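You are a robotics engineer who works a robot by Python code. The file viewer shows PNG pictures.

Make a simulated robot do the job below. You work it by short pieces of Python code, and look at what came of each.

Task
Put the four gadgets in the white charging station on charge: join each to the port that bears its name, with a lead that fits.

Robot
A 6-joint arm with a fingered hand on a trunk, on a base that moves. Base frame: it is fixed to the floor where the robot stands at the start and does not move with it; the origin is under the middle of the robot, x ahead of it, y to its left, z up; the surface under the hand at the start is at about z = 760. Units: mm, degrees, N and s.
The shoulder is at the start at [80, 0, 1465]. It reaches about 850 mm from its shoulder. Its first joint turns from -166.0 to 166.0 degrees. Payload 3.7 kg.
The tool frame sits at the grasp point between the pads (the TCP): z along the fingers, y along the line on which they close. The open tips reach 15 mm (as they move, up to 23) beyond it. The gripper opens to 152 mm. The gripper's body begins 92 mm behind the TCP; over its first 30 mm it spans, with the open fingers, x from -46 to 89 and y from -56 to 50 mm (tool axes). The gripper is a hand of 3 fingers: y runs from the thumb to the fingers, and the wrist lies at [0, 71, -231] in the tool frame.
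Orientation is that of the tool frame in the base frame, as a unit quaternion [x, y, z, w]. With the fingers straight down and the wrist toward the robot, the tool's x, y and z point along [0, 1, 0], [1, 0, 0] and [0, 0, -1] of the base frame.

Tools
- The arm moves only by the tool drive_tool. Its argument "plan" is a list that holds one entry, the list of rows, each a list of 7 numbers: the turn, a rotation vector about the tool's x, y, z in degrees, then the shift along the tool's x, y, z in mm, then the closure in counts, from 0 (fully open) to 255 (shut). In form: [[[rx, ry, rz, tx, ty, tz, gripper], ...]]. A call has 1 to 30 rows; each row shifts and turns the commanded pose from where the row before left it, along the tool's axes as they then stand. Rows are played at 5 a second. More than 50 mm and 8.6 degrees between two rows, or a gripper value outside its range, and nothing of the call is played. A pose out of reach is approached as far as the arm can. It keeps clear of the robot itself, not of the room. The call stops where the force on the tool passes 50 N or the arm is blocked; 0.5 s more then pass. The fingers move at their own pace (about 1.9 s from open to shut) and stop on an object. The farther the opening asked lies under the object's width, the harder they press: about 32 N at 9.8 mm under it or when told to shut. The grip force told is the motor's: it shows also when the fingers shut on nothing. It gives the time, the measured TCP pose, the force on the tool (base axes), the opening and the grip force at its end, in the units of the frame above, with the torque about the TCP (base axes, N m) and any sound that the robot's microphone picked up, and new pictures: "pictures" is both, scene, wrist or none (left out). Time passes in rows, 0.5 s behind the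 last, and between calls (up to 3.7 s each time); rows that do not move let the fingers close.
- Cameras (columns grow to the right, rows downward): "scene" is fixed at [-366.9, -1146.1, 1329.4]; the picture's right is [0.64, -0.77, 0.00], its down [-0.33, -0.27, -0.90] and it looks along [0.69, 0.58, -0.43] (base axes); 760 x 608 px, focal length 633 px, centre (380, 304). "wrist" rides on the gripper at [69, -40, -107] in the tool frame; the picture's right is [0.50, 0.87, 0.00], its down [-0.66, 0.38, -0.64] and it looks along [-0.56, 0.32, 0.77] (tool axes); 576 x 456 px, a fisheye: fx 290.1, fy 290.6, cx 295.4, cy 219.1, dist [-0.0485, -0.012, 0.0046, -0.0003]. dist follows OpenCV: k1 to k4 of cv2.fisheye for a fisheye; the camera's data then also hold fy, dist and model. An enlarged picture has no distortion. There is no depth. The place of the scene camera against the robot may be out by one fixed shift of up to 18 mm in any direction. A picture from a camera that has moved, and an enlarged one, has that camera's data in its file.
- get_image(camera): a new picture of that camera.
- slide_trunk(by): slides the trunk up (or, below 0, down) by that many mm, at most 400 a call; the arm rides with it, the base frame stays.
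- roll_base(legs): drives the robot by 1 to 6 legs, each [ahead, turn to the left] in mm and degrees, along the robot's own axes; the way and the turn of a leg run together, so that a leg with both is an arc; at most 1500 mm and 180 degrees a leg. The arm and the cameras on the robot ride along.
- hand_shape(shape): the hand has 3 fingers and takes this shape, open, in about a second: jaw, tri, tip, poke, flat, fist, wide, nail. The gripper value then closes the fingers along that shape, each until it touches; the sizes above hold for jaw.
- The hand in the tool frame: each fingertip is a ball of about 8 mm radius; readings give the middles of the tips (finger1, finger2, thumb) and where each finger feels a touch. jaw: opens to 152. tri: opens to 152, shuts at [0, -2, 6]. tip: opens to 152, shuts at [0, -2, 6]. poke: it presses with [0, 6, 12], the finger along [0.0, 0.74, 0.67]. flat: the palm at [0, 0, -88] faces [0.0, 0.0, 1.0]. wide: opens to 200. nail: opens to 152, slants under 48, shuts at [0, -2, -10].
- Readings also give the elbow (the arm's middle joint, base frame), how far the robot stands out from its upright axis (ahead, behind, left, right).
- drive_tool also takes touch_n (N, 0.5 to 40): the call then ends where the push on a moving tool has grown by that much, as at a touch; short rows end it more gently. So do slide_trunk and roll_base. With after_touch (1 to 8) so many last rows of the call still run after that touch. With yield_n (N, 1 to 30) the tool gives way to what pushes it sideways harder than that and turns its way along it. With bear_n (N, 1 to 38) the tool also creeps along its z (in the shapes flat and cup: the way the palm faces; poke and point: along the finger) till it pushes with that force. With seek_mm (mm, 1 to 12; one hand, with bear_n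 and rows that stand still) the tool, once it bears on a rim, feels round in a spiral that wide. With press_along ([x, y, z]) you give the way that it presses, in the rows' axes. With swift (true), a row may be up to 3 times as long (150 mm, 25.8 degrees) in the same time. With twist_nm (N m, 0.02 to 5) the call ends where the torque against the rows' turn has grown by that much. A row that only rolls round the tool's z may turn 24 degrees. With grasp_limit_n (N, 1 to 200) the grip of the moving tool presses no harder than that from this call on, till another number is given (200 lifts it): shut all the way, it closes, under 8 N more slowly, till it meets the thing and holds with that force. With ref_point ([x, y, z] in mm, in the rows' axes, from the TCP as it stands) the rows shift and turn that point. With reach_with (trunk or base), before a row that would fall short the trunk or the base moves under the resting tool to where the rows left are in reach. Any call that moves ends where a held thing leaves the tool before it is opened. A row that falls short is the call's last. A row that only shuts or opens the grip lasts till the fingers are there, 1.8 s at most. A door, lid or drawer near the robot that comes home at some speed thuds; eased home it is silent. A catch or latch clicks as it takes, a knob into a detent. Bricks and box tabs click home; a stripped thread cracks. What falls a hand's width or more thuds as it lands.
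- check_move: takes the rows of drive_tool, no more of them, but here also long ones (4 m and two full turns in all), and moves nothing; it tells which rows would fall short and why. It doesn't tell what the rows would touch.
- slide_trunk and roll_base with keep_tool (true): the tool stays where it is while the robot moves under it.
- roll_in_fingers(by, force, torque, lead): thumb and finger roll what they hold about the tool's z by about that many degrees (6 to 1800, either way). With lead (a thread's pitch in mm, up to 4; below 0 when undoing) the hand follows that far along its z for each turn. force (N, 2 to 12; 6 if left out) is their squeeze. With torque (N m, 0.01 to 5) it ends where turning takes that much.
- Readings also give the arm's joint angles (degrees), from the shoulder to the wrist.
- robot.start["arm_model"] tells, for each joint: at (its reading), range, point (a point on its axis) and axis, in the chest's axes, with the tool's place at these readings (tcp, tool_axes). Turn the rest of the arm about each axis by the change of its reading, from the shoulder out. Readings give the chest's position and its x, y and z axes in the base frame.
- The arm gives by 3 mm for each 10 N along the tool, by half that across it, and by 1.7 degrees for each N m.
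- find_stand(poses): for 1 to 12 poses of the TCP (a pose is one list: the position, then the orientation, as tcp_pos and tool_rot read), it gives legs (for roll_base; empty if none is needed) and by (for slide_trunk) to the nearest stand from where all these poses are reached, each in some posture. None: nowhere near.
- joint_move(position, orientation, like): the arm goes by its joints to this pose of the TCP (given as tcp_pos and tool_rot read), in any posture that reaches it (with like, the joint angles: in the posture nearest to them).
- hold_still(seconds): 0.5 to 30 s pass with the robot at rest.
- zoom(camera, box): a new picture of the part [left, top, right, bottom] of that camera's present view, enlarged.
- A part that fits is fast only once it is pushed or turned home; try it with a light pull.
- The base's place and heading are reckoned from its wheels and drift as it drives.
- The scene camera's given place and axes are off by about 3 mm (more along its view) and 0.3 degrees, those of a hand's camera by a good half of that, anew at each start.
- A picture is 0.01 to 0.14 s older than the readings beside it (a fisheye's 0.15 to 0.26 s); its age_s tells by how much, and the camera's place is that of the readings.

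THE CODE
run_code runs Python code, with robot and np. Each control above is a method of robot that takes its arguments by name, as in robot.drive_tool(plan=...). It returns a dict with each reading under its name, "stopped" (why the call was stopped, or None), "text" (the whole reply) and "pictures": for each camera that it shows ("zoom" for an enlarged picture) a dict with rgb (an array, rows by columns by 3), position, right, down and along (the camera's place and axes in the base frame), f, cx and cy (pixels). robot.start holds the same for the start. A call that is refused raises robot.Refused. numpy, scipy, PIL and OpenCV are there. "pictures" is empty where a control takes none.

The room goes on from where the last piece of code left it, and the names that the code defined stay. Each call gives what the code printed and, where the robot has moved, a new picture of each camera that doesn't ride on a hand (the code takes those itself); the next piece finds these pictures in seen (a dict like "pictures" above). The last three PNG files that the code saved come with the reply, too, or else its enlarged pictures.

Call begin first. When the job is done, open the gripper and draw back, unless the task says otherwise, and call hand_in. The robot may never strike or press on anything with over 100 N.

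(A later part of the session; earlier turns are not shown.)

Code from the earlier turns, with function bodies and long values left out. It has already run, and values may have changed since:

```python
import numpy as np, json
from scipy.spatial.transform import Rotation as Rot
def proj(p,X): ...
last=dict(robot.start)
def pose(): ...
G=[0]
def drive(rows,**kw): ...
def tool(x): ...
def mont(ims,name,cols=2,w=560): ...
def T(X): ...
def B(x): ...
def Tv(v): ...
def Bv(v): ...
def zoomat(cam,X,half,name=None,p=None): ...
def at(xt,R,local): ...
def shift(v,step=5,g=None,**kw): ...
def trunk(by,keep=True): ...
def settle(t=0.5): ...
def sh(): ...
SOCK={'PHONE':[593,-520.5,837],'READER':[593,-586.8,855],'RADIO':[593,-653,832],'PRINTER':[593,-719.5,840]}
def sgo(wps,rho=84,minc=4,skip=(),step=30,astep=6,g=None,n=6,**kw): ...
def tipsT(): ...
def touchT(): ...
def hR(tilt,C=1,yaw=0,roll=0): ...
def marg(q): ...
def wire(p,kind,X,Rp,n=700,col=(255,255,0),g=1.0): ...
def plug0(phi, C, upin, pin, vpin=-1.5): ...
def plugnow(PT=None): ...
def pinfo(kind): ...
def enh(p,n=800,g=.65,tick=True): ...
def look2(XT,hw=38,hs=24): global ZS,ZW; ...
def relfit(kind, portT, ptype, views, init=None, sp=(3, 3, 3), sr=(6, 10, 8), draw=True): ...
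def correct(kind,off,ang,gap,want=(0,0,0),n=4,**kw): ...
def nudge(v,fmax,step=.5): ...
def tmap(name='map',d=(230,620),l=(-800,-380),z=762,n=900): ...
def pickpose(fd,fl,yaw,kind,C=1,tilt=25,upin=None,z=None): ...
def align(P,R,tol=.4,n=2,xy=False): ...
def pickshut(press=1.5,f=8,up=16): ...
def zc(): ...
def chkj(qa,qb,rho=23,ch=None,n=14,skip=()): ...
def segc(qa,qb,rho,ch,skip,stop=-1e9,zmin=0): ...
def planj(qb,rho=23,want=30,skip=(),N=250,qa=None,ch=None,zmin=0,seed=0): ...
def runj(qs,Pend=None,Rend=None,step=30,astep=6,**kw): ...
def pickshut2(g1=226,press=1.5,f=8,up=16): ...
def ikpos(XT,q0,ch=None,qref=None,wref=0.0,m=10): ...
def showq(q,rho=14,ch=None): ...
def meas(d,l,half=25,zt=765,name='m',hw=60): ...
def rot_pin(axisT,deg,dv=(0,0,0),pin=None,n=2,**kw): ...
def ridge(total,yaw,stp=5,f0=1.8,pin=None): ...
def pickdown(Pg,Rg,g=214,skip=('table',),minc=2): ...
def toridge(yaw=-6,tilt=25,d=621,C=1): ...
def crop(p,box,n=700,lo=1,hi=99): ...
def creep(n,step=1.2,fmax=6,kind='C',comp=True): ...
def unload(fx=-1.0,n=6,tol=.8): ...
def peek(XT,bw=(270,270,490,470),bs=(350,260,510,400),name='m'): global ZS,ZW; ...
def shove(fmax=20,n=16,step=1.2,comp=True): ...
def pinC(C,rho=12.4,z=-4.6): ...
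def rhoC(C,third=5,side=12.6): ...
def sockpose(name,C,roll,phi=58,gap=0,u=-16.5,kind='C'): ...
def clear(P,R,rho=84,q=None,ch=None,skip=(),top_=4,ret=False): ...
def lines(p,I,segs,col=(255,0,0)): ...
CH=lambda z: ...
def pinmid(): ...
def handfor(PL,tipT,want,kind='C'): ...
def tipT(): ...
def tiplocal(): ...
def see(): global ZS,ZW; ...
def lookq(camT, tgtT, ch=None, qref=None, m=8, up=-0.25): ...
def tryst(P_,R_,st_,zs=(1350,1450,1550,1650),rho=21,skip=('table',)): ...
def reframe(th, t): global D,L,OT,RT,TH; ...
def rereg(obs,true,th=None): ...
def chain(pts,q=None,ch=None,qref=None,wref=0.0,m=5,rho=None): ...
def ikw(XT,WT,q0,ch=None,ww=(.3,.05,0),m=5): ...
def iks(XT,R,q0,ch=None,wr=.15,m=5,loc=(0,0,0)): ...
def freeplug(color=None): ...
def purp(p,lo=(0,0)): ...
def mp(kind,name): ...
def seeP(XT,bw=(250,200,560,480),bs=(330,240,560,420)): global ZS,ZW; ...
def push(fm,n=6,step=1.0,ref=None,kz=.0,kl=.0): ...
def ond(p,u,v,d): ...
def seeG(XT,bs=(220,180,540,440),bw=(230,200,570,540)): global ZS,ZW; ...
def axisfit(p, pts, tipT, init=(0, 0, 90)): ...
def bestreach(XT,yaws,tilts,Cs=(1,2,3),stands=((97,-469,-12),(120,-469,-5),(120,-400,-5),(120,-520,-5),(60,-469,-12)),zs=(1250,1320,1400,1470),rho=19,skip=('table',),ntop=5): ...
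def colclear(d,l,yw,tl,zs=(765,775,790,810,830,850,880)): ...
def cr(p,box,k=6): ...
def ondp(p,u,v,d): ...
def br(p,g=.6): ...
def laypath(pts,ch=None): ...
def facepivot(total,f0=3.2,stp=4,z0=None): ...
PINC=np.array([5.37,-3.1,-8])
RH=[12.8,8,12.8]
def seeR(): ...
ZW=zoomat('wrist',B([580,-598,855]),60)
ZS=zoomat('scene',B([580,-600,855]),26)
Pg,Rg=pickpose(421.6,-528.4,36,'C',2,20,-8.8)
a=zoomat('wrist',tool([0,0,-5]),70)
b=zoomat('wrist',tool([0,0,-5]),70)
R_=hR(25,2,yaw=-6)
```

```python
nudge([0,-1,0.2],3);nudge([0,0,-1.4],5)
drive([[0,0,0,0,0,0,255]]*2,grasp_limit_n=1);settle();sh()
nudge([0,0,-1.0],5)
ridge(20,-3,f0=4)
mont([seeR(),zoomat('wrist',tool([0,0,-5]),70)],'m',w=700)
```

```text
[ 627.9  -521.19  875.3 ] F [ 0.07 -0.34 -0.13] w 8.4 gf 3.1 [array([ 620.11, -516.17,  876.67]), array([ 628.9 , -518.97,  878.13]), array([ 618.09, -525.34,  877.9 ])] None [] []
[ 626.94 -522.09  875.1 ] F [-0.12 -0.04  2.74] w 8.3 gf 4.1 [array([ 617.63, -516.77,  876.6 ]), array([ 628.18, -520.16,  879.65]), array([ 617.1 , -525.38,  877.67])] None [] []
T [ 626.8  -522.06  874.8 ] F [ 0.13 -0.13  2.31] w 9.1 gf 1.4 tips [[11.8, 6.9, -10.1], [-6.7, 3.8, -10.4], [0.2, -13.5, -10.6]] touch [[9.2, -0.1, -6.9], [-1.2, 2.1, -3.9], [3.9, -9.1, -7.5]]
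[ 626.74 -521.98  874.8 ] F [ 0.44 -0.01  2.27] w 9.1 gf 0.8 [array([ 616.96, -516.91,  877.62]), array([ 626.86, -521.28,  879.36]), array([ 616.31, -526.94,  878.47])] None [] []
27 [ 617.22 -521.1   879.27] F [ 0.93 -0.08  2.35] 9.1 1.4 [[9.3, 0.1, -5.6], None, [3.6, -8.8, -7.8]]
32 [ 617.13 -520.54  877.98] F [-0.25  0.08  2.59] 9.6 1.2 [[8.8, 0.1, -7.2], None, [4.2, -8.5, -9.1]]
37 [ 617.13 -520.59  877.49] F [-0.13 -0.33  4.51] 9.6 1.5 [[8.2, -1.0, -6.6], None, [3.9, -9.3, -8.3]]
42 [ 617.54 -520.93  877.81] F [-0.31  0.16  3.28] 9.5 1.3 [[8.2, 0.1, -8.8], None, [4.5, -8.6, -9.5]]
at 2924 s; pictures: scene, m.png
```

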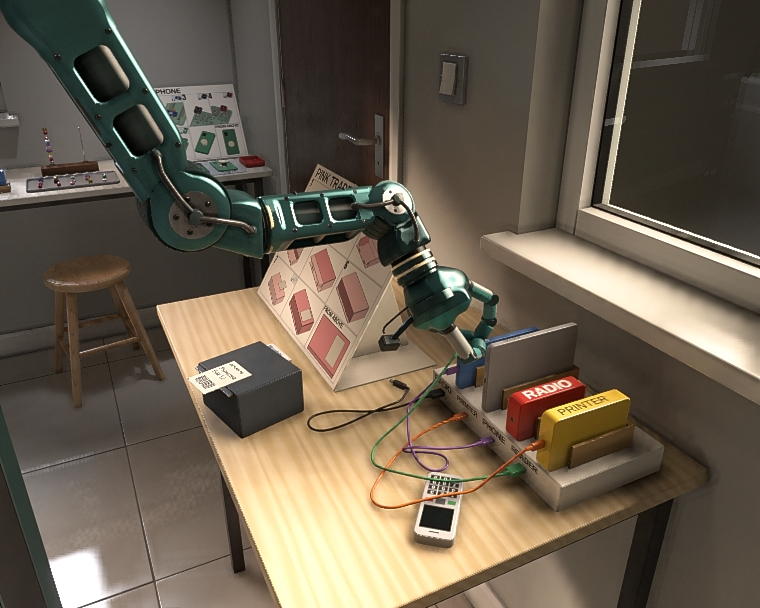

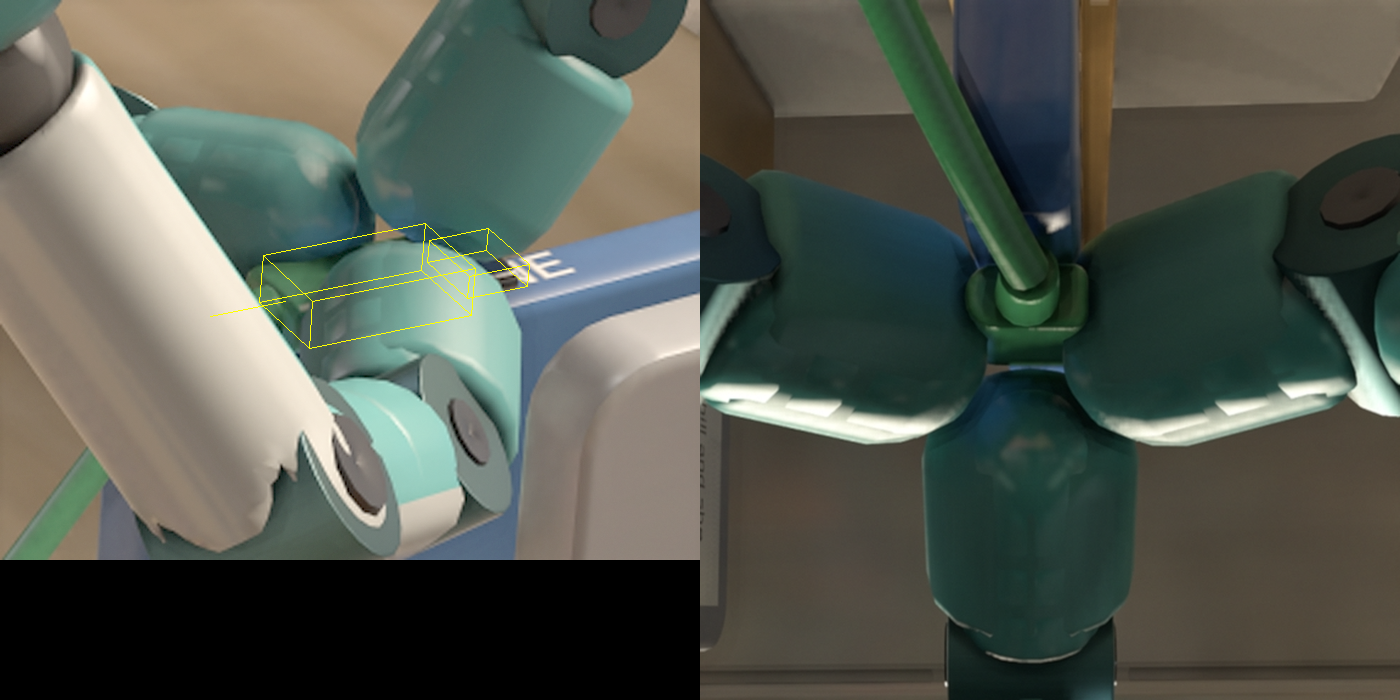

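```python
ridge(24,-3,stp=4,f0=4.5)
mont([seeR(),zoomat('wrist',tool([0,0,-5]),70)],'m',w=700);print(tipsT(),touchT())
```

```text
46 [ 618.87 -520.18  877.46] F [-0.06 -0.49  4.93] 9.6 0.7 [[8.5, -0.2, -6.4], None, [4.0, -9.3, -9.2]]
50 [ 617.76 -519.71  877.87] F [-0.36  0.26  4.28] 9.6 0.9 [[8.9, -0.1, -8.5], None, [3.6, -9.2, -9.9]]
54 [ 616.54 -520.43  877.66] F [-0.29 -0.04  4.09] 9.6 1.1 [[9.5, 0.4, -9.1], None, [4.1, -8.5, -10.7]]
58 [ 616.48 -520.28  877.54] F [-0.25 -0.15  4.55] 9.6 1.5 [[9.3, -0.4, -10.2], None, [4.0, -9.4, -10.0]]
62 [ 617.85 -520.37  877.46] F [-0.83 -0.39  4.08] 9.6 0.6 [[9.2, 0.6, -9.9], None, [3.9, -9.2, -10.1]]
66 [ 617.69 -520.82  876.9 ] F [-0.09  0.1   3.68] 9.6 1.9 [[8.8, 0.4, -10.2], None, [3.2, -8.6, -9.8]]
[[ 615.71 -509.11  877.82]
 [ 621.47 -521.84  890.86]
 [ 614.43 -532.26  877.24]] [array([ 615.43, -515.95,  876.71]), None, array([ 615.39, -526.55,  876.81])]
at 2932 s; pictures: scene, m.png
```

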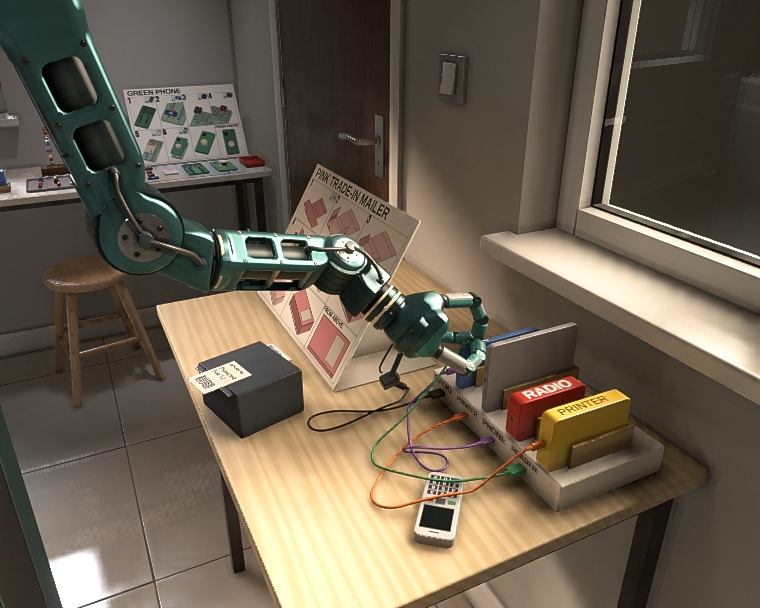

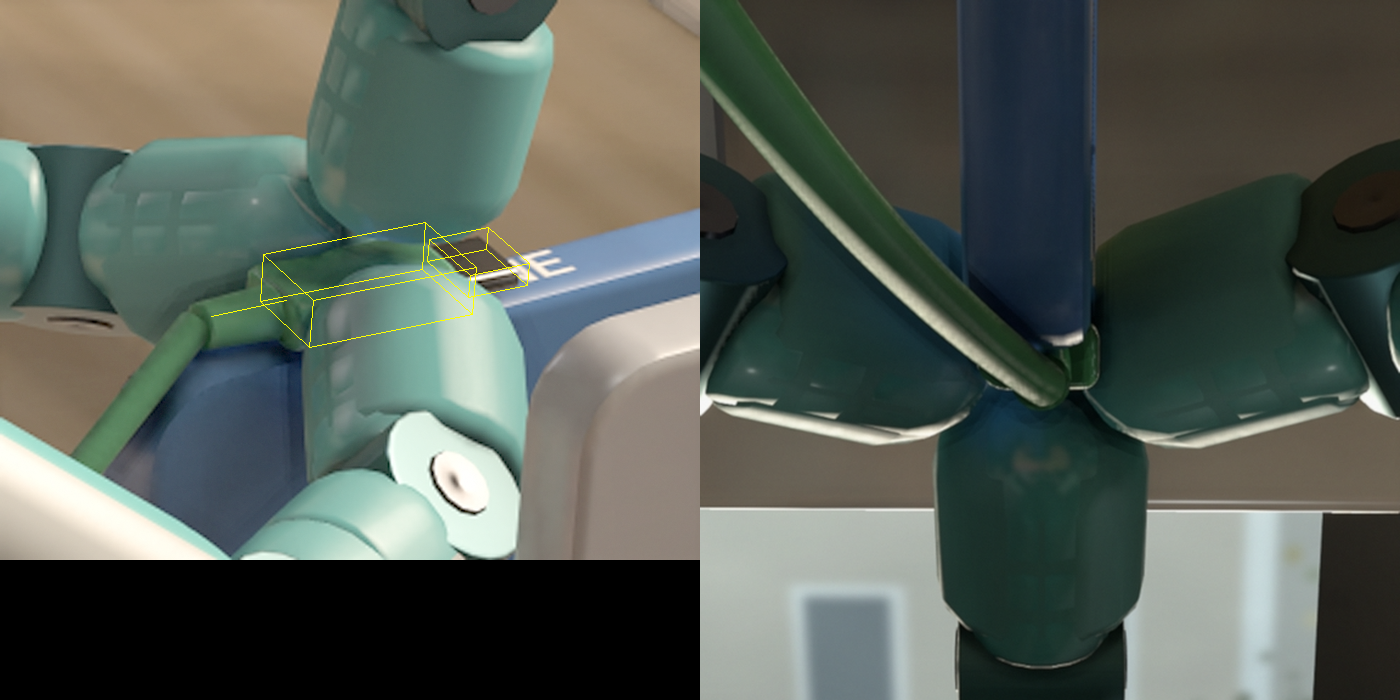

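```python
ridge(4,-3,stp=4,f0=3.5)
drive([[0,0,0,0,0,0,255]]*2,grasp_limit_n=3);settle();sh()
drive([[0,0,0,0,0,0,255]]*2,grasp_limit_n=6);settle();sh()
shift([0,0,18],step=2);settle();sh()
shift([-80,0,0],step=8);settle();sh()
PLG=plug0(70,2,-11.5,PINC,0)
X,Rp=plugnow();look2(T(X),hw=45,hs=20)
mont([wire(ZW,'C',X,Rp,g=.6),wire(ZS,'C',X,Rp,g=.6)],'m',w=700)
```

```text
70 [ 618.55 -520.02  875.08] F [-0.41  0.31  3.67] 9.6 1.2 [[7.3, 0.7, -8.7], None, [3.7, -9.0, -8.3]]
T [ 628.16 -520.52  878.2 ] F [-0.92  0.06  3.32] w 8.4 gf 3.4 tips [[11.0, 6.6, -9.8], [-5.2, 2.4, -10.7], [0.1, -14.1, -9.7]] touch [[8.0, -0.8, -8.9], None, [2.6, -8.3, -9.9]]
T [ 628.3  -520.54  878.2 ] F [-0.64  0.41  3.44] w 8.3 gf 6.0 tips [[10.9, 6.6, -11.1], [-4.6, 2.4, -12.8], [-0.8, -13.5, -10.5]] touch [[8.3, 1.1, -7.7], None, [2.6, -8.6, -9.0]]
T [ 627.25 -520.78  896.6 ] F [-0.1   0.08 -0.2 ] w 8.5 gf 3.2 tips [[12.2, 7.4, -9.6], [-4.9, 3.3, -11.8], [0.3, -13.9, -10.2]] touch [[8.6, 0.4, -8.9], None, [4.0, -7.6, -10.1]]
T [ 546.62 -520.51  898.2 ] F [-0.05 -0.06  0.18] w 8.5 gf 2.8 tips [[11.3, 7.2, -9.5], [-4.9, 3.3, -11.8], [0.3, -13.9, -10.2]] touch [[8.4, 0.8, -9.5], None, [3.9, -8.2, -9.7]]
at 2941 s; pictures: scene, zw.png, zs.png, m.png
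```

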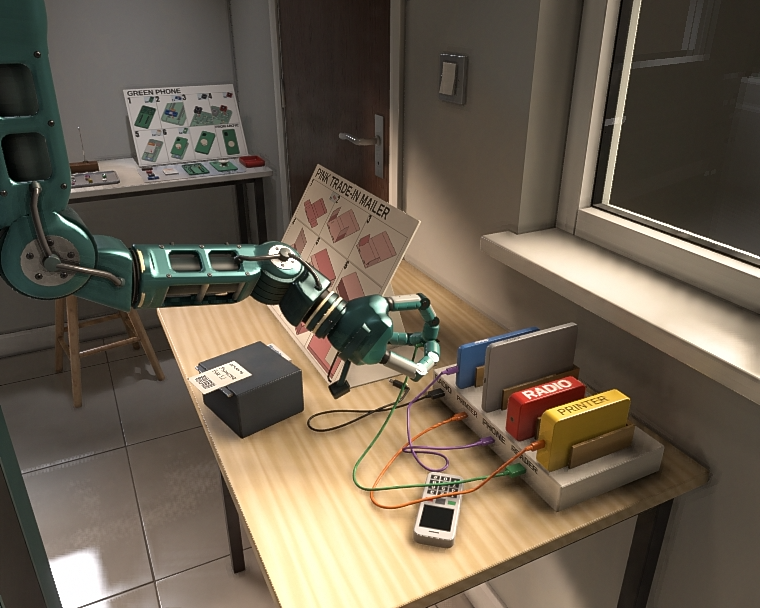

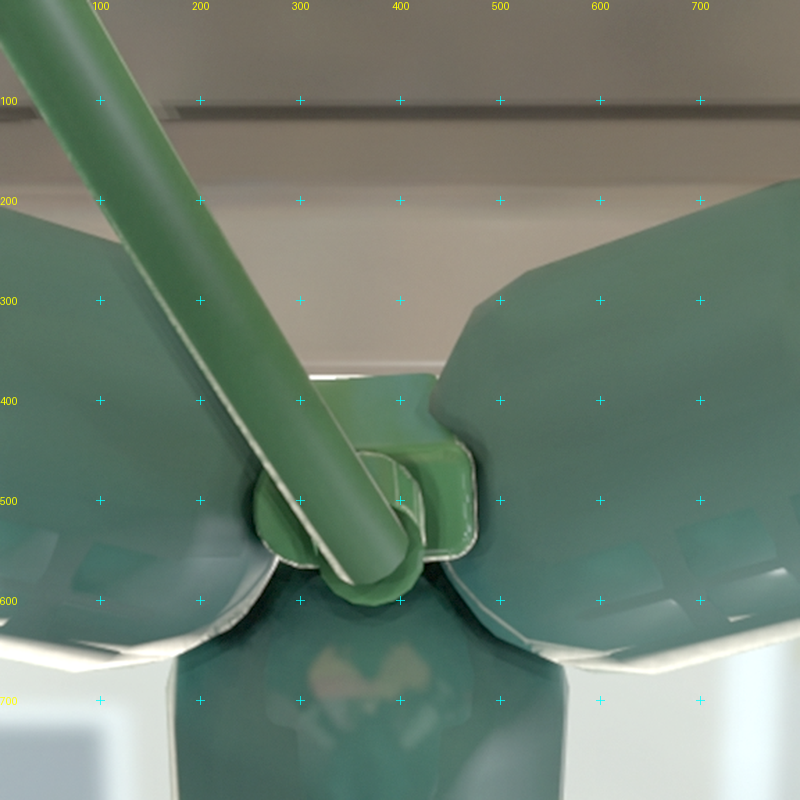

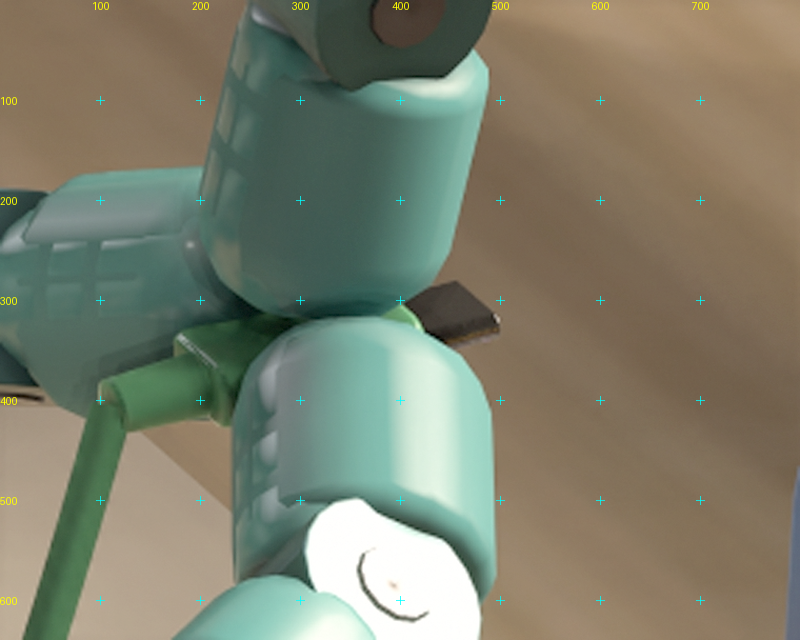

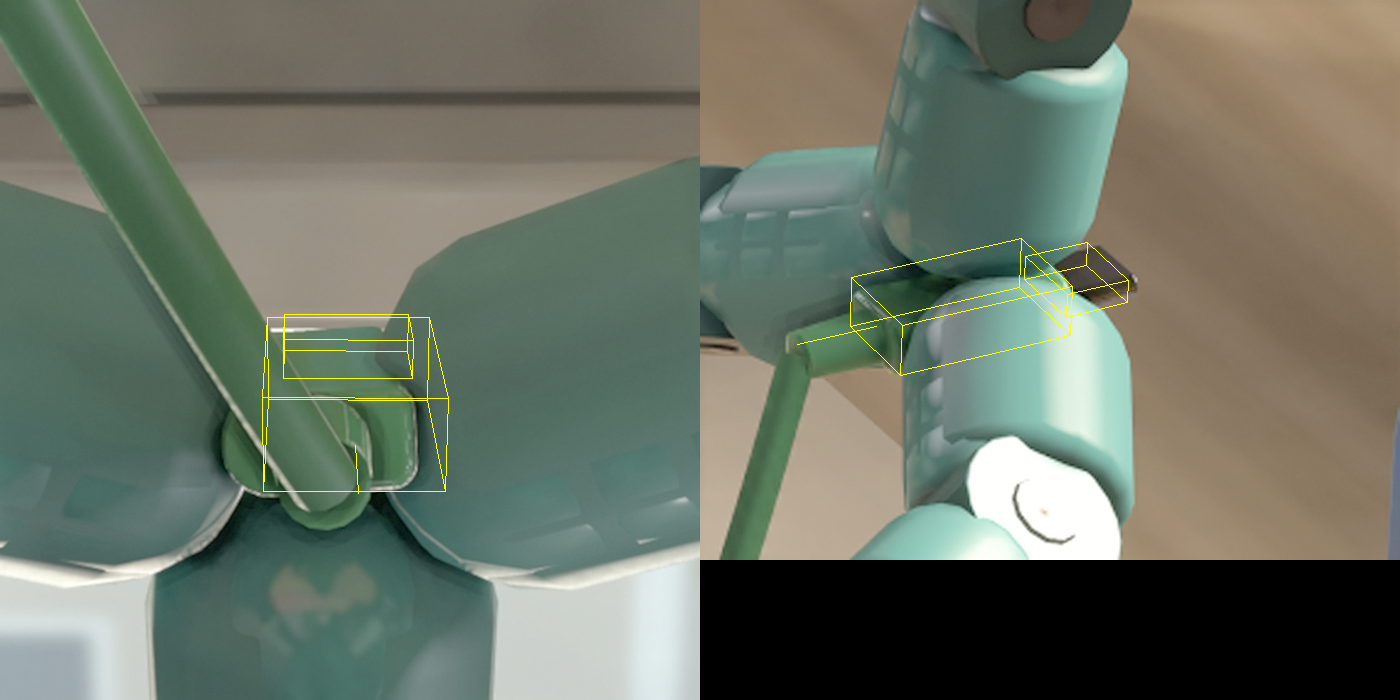

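```python
trunk(1310-last['chest position'][2]);settle()
PLG=plug0(68.5,2,-12,PINC,0)
P1,R1=handfor(PLG,np.array(SOCK['READER'])+[-32,0,0],(0,0,90))
P,R=pose()
Rm=Rot.from_rotvec(Rot.from_matrix(R1@R.T).as_rotvec()*.5).as_matrix()@R
sgo([(at([535,-560,888],Rm,PINC),Rm),(P1,R1),(P1+Bv([12,-20,0]),R1)],rho=RH,step=12,astep=4,n=4);settle();sh()
X,Rp=plugnow();pinfo('C')
ZW=zoomat('wrist',B([580,-598,855]),50);ZS=zoomat('scene',B([578,-598,855]),24)
enh(ZW).save('zw.png');enh(ZS).save('zs.png')
mont([wire(ZW,'C',X,Rp,g=.6),wire(ZS,'C',X,Rp,g=.6)],'m',w=600)
```

```text
trunk None 1315.5
worst ((23.5, 'handset', 'palm'), array([ 563.92, -609.64,  855.  ])) ikerr 0.0 q [ 33.91  10.82   0.    71.28  56.42 -85.71 -59.62]
T [ 565.4 -610.5  856. ] F [ 0.08  0.13 -0.14] w 8.7 gf 2.7 tips [[11.1, 6.9, -9.5], [-4.9, 3.3, -11.8], [0.3, -13.9, -10.2]] touch [[9.0, -0.3, -9.1], None, [3.0, -9.3, -9.9]]
tip [ 574.49 -607.71  855.94] yaw,pitch,roll [-0.27 -0.32 89.75]
at 2951 s; pictures: scene, zw.png, zs.png, m.png
```

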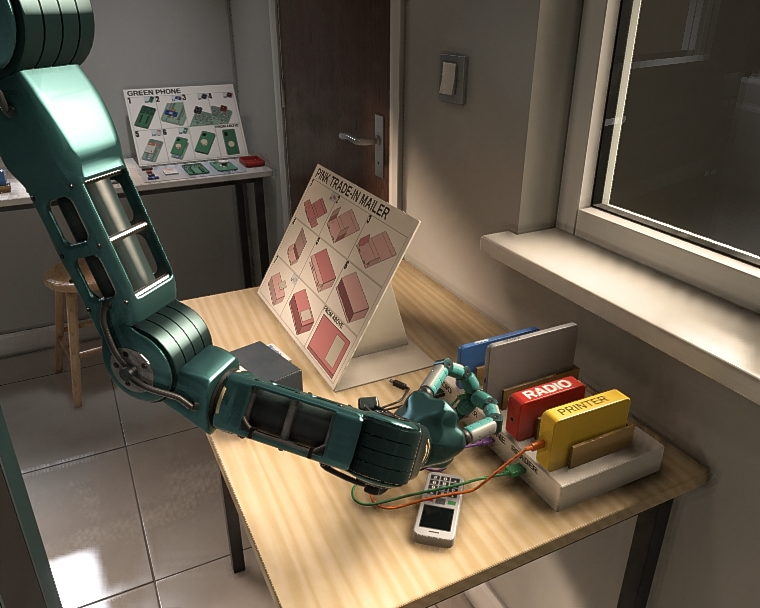

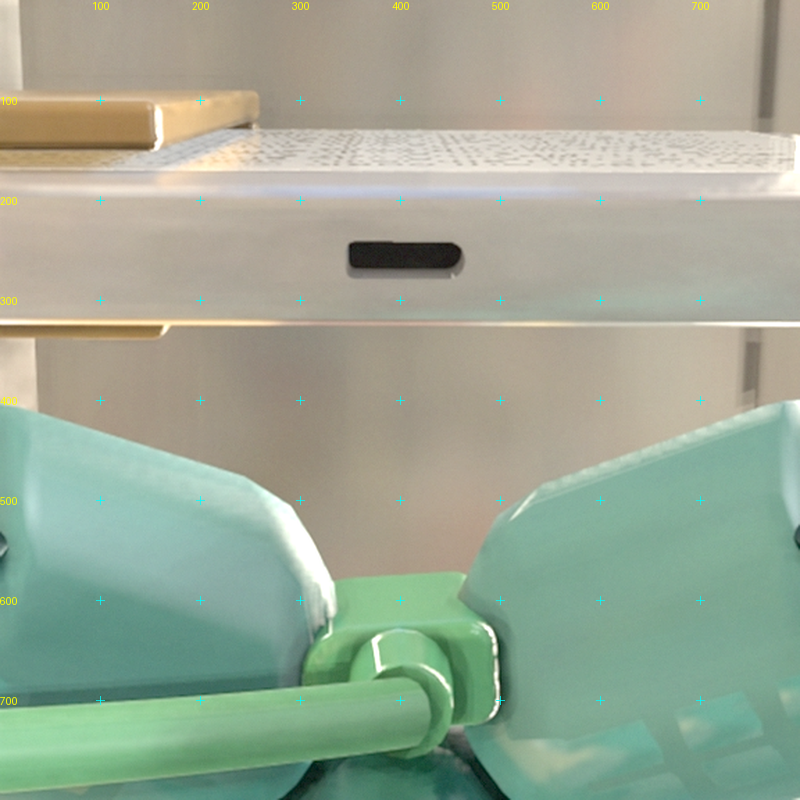

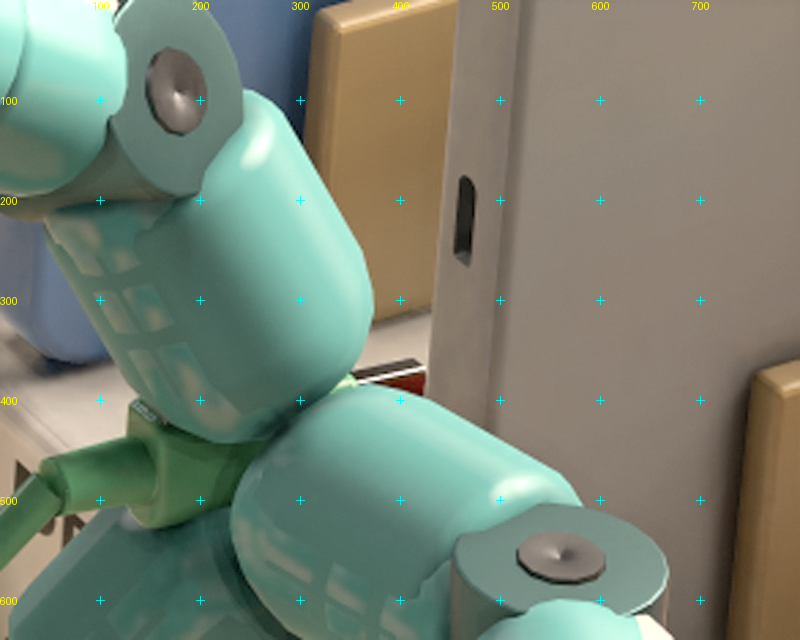

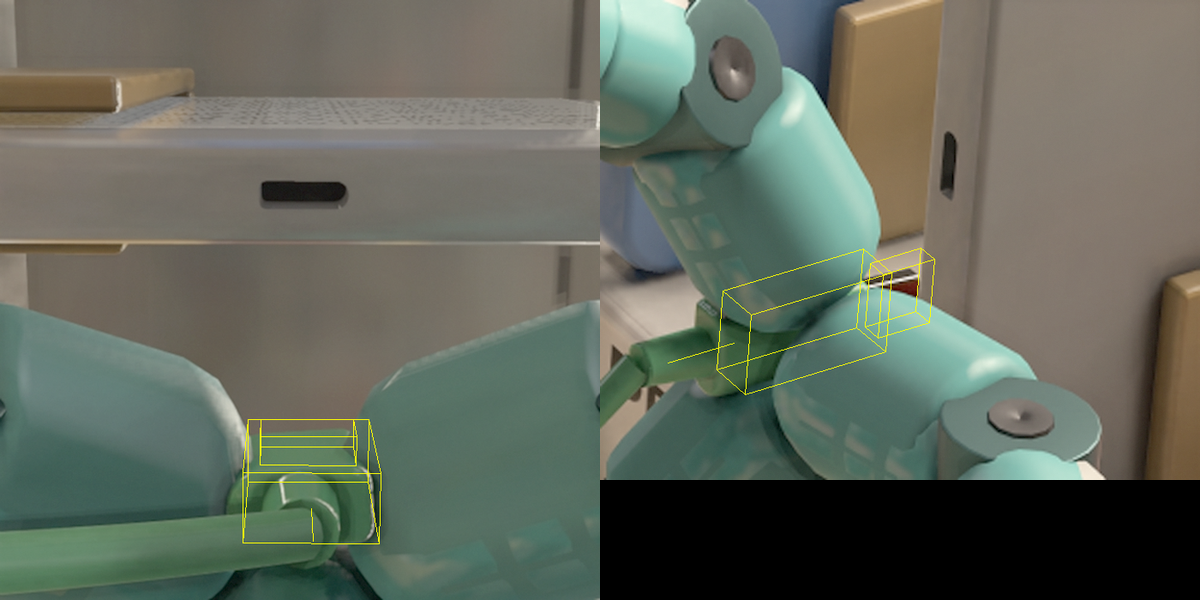

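```python
v=[(ZW,{'tl':(462,241),'tr':(462,278),'bl':(348,241),'br':(348,278)},{'relief':(403,712),'relief0':(401,679),'br_bl':(494,621),'br_tl':(496,722),'br_br':(306,630),'bf_bc':(399,577)}),
   (ZS,{'cc':(465,221),'tc':(468,176),'bc':(462,265)},{'tip_tl':(425,369),'tip_bl':(416,359),'L_bl':(355,371),'br_bl':(133,400),'br_tr':(154,528),'relief':(50,487)})]
PL,off,ang=relfit('C',SOCK['READER'],'gC',v,sr=(3,10,6));PLG=PL
print(PL[1].T@(PINC-PL[0]))
```

```text
tip-port [-20.1  -20.87  -0.56] yaw,pitch,roll [-5.42 -0.74 88.25] maxres 2.7 camoff [array([-0.07,  1.82, -0.54]), array([0.37, 0.39, 0.38])]
[-10.36   1.33   1.61]
at 2951 s; pictures: m.png
```

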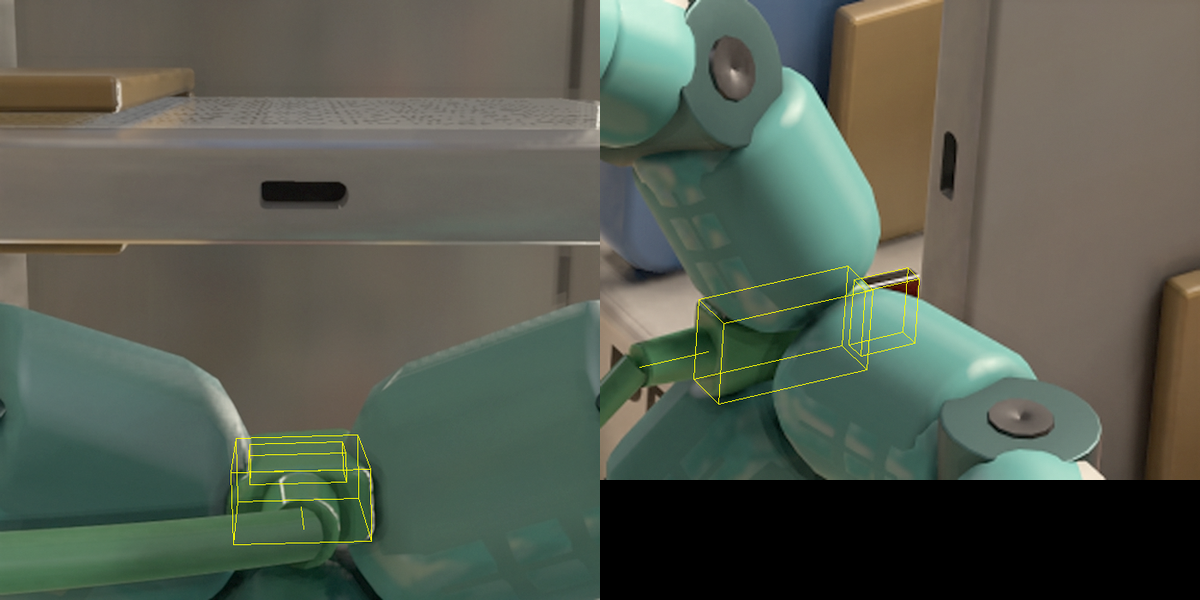

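```python
correct('C',off,ang,13,want=(-2,0,90),touch_n=3);settle()
shift([10,0,0],step=1.5,touch_n=2);settle();sh();pinfo('C')
print(clear(*pose(),[13.2,6,13.9],np.array(last['joint angles'])))
look2([588,-586,855],hw=45,hs=16)
X,Rp=plugnow();mont([wire(ZW,'C',X,Rp,g=.6),wire(ZS,'C',X,Rp,g=.6)],'m',w=600)
```

```text
T [ 582.87 -591.09  856.4 ] F [ 0.23  0.41 -0.32] w 8.6 gf 3.4 tips [[11.1, 6.9, -9.5], [-4.9, 3.3, -11.8], [0.3, -13.9, -10.2]] touch [[9.0, -0.4, -9.4], None, [3.9, -8.7, -10.0]]
tip [ 590.22 -587.76  855.07] yaw,pitch,roll [-1.88  0.17 90.04]
[(9.5, 'gREADER', 'f2.0.0.0'), (10.3, 'gRADIO', 'f2.1.0.3'), (23.6, 'handset', 'palm'), (28.2, 'station', 'f3.0.1.0')]
at 2956 s; pictures: scene, zw.png, zs.png, m.png
```

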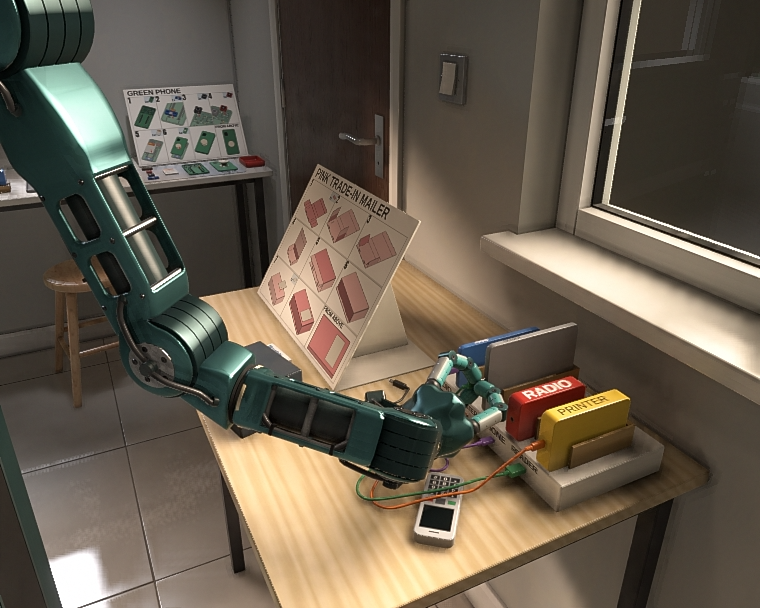

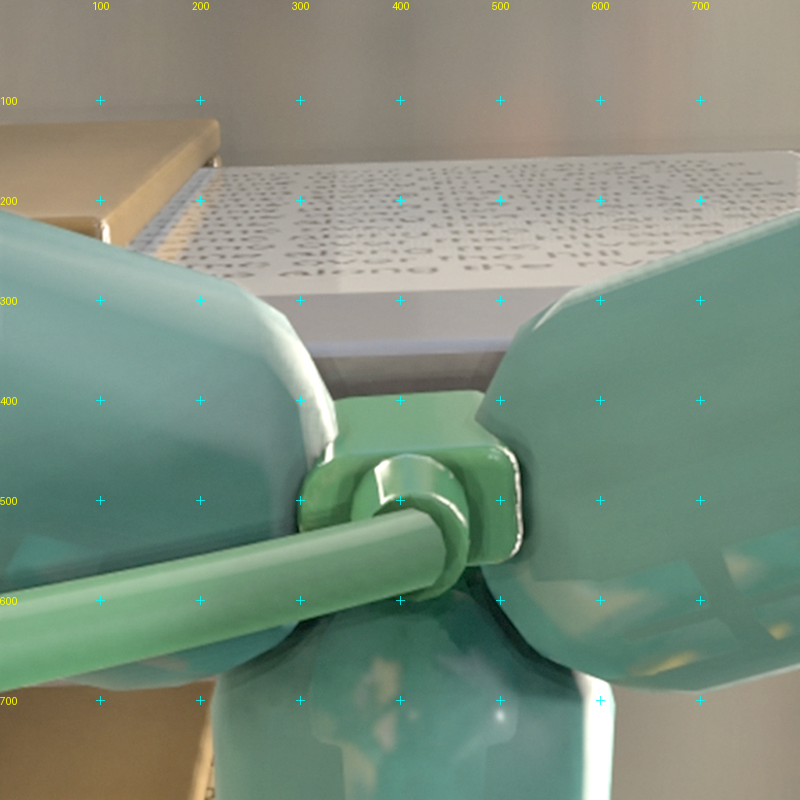

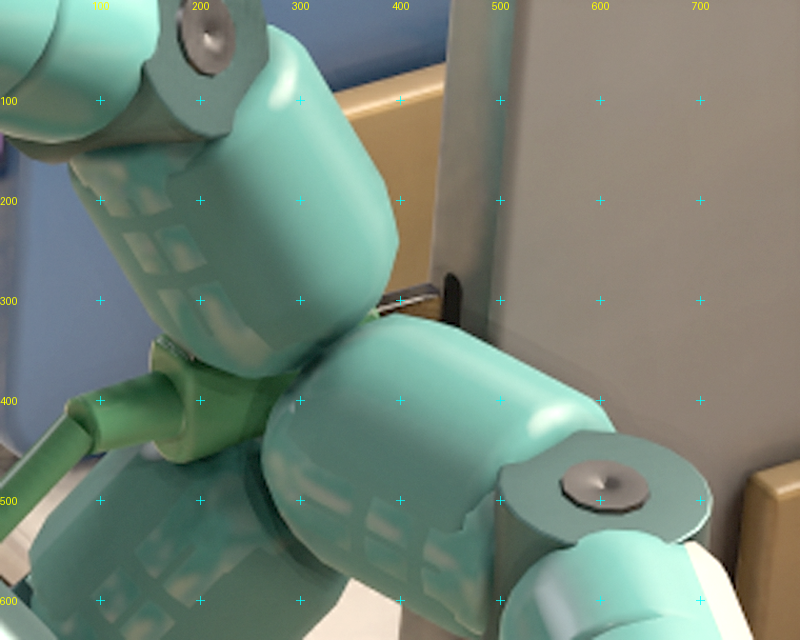

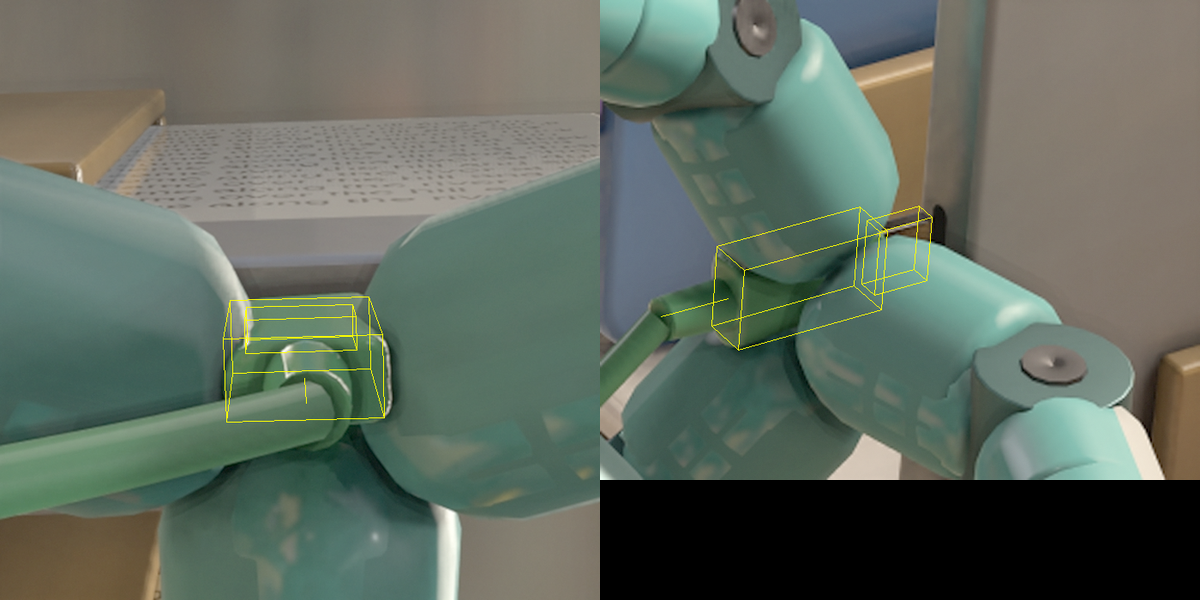

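```python
k=ZW['rgb'].shape[1]/800
X,Rp=plugnow()
def offs(p,Xw,y):
    a=proj(p,Xw)/k;b=proj(p,Xw+L)/k;return (y-a[1])/(b[1]-a[1]),a
e,a=offs(ZW,B([593,-586+4.7,855]),353);print('edge off',e,a)
e2,a=offs(ZW,X+Rp@mp('C','bf_bc'),393);print('front off',e2,a)
e3,a=offs(ZW,X+Rp@mp('C','br_cc'),508);print('rear off',e3,a)
tipl=T(X+Rp@mp('C','tip'))[1]+e2+(e2-e3)*6.8/18.5;print('tip - socket',tipl-(-586+e))
```

```text
edge off -2.413465759336573 [394.66 311.57]
front off 0.2955697216584916 [399.71 398.33]
rear off -0.148268953084076 [405.85 504.97]
tip - socket 1.1144761247572887
at 2956 s; pictures: none, as the robot has not moved
```

```python
shift([0,-.4,.7],step=.5);settle()
creep(6,step=.9,fmax=2.5)
look2([588,-586,855],hw=45,hs=16)
```

```text
[ 591.65 -587.72  855.07] F [-0.    0.11  0.18] w 8.7 gf 2.7 [[9.2, 0.7, -9.2], None, [4.0, -9.2, -10.6]] None
[ 591.57 -587.78  855.17] F [-0.34  0.44 -0.36] w 8.7 gf 2.8 [[9.2, -0.2, -9.1], None, [4.6, -8.7, -10.1]] None
[ 591.82 -586.91  855.18] F [-1.51 -0.05  0.09] w 9.1 gf 3.0 [[8.8, 0.3, -9.0], None, [4.3, -9.0, -11.0]] None
[ 591.64 -586.31  855.96] F [-1.55 -0.16 -0.73] w 7.9 gf 6.1 [[8.7, 1.5, -8.8], None, [3.0, -8.2, -8.8]] None
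[ 593.93 -585.92  856.36] F [-3.49  0.37 -0.23] w 7.0 gf 6.4 [[9.2, 0.9, -8.5], [1.2, -3.0, -6.6], [3.0, -7.6, -7.1]] None
at 2964 s; pictures: scene, zw.png, zs.png
```

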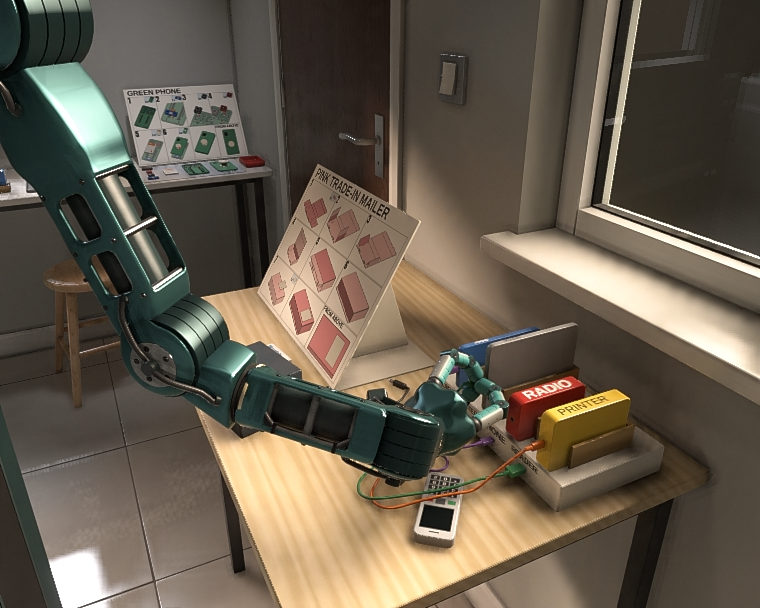

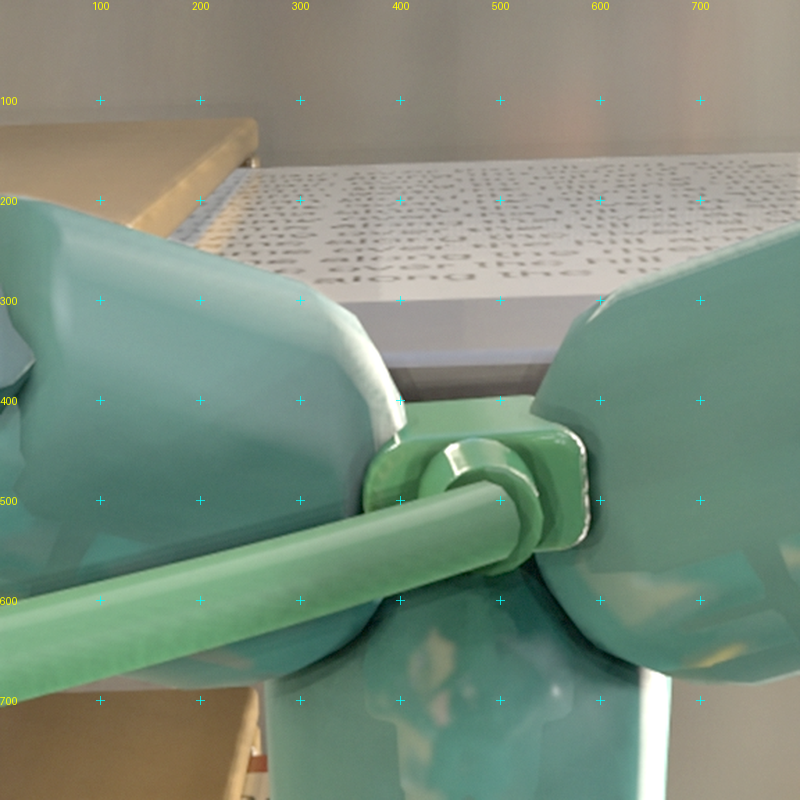

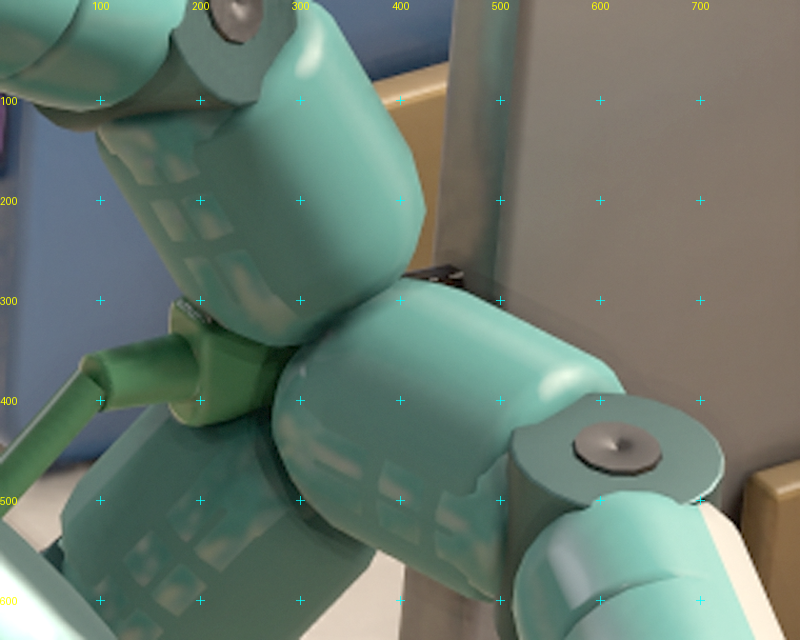

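```python
Z1=zoomat('scene',B([591,-586,858]),10)
mont([crop(ZS,(380,220,520,340),700),crop(Z1,(250,200,600,500),700,lo=0,hi=85)],'a',w=700)
print(Tv(last['mean force']),last['wrist_torque'],tipsT());pinfo('C')
```

```text
[-3.49  0.37 -0.23] [-0.02, 0.02, 0.01] [[ 574.   -588.33  869.21]
 [ 578.38 -598.9   857.54]
 [ 574.94 -587.37  846.88]]
tip [ 593.93 -585.92  856.36] yaw,pitch,roll [-1.81  0.18 89.96]
at 2964 s; pictures: a.png
```

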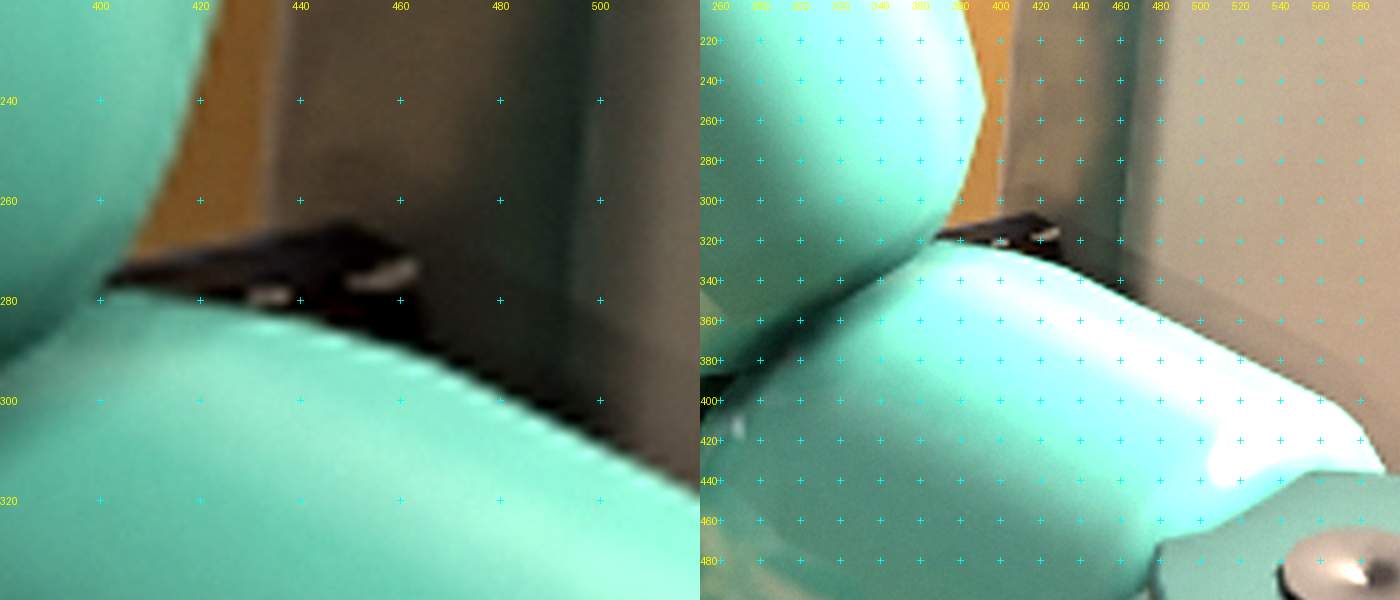

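```python
nudge([-1.2,0,0],5)
nudge([-.3,-.4,-.7],5)
nudge([0,-.2,-.6],5)
look2([588,-586,855],hw=45,hs=16)
mont([crop(ZS,(380,220,520,340),700),crop(ZW,(280,280,680,620),700)],'a',w=700);pinfo('C')
```

```text
[ 586.46 -589.6   857.8 ] F [-3.02  0.55 -0.83] w 6.9 gf 6.2 [array([ 575.49, -586.63,  862.94]), array([ 579.62, -590.91,  855.64]), array([ 576.61, -586.61,  852.07])] None [] []
[ 585.2  -590.58  856.6 ] F [-2.62  1.16 -0.33] w 7.1 gf 6.0 [array([ 573.8 , -587.41,  862.31]), array([ 577.51, -591.01,  854.65]), array([ 575.45, -588.06,  851.28])] None [] []
[ 585.14 -590.86  856.3 ] F [-2.69  0.49  0.55] w 7.1 gf 6.1 [array([ 574.96, -587.5 ,  861.59]), array([ 577.29, -591.39,  853.97]), array([ 574.76, -587.89,  850.79])] None [] []
tip [ 592.49 -587.52  854.99] yaw,pitch,roll [-1.8   0.29 90.12]
at 2967 s; pictures: scene, zw.png, zs.png, a.png
```

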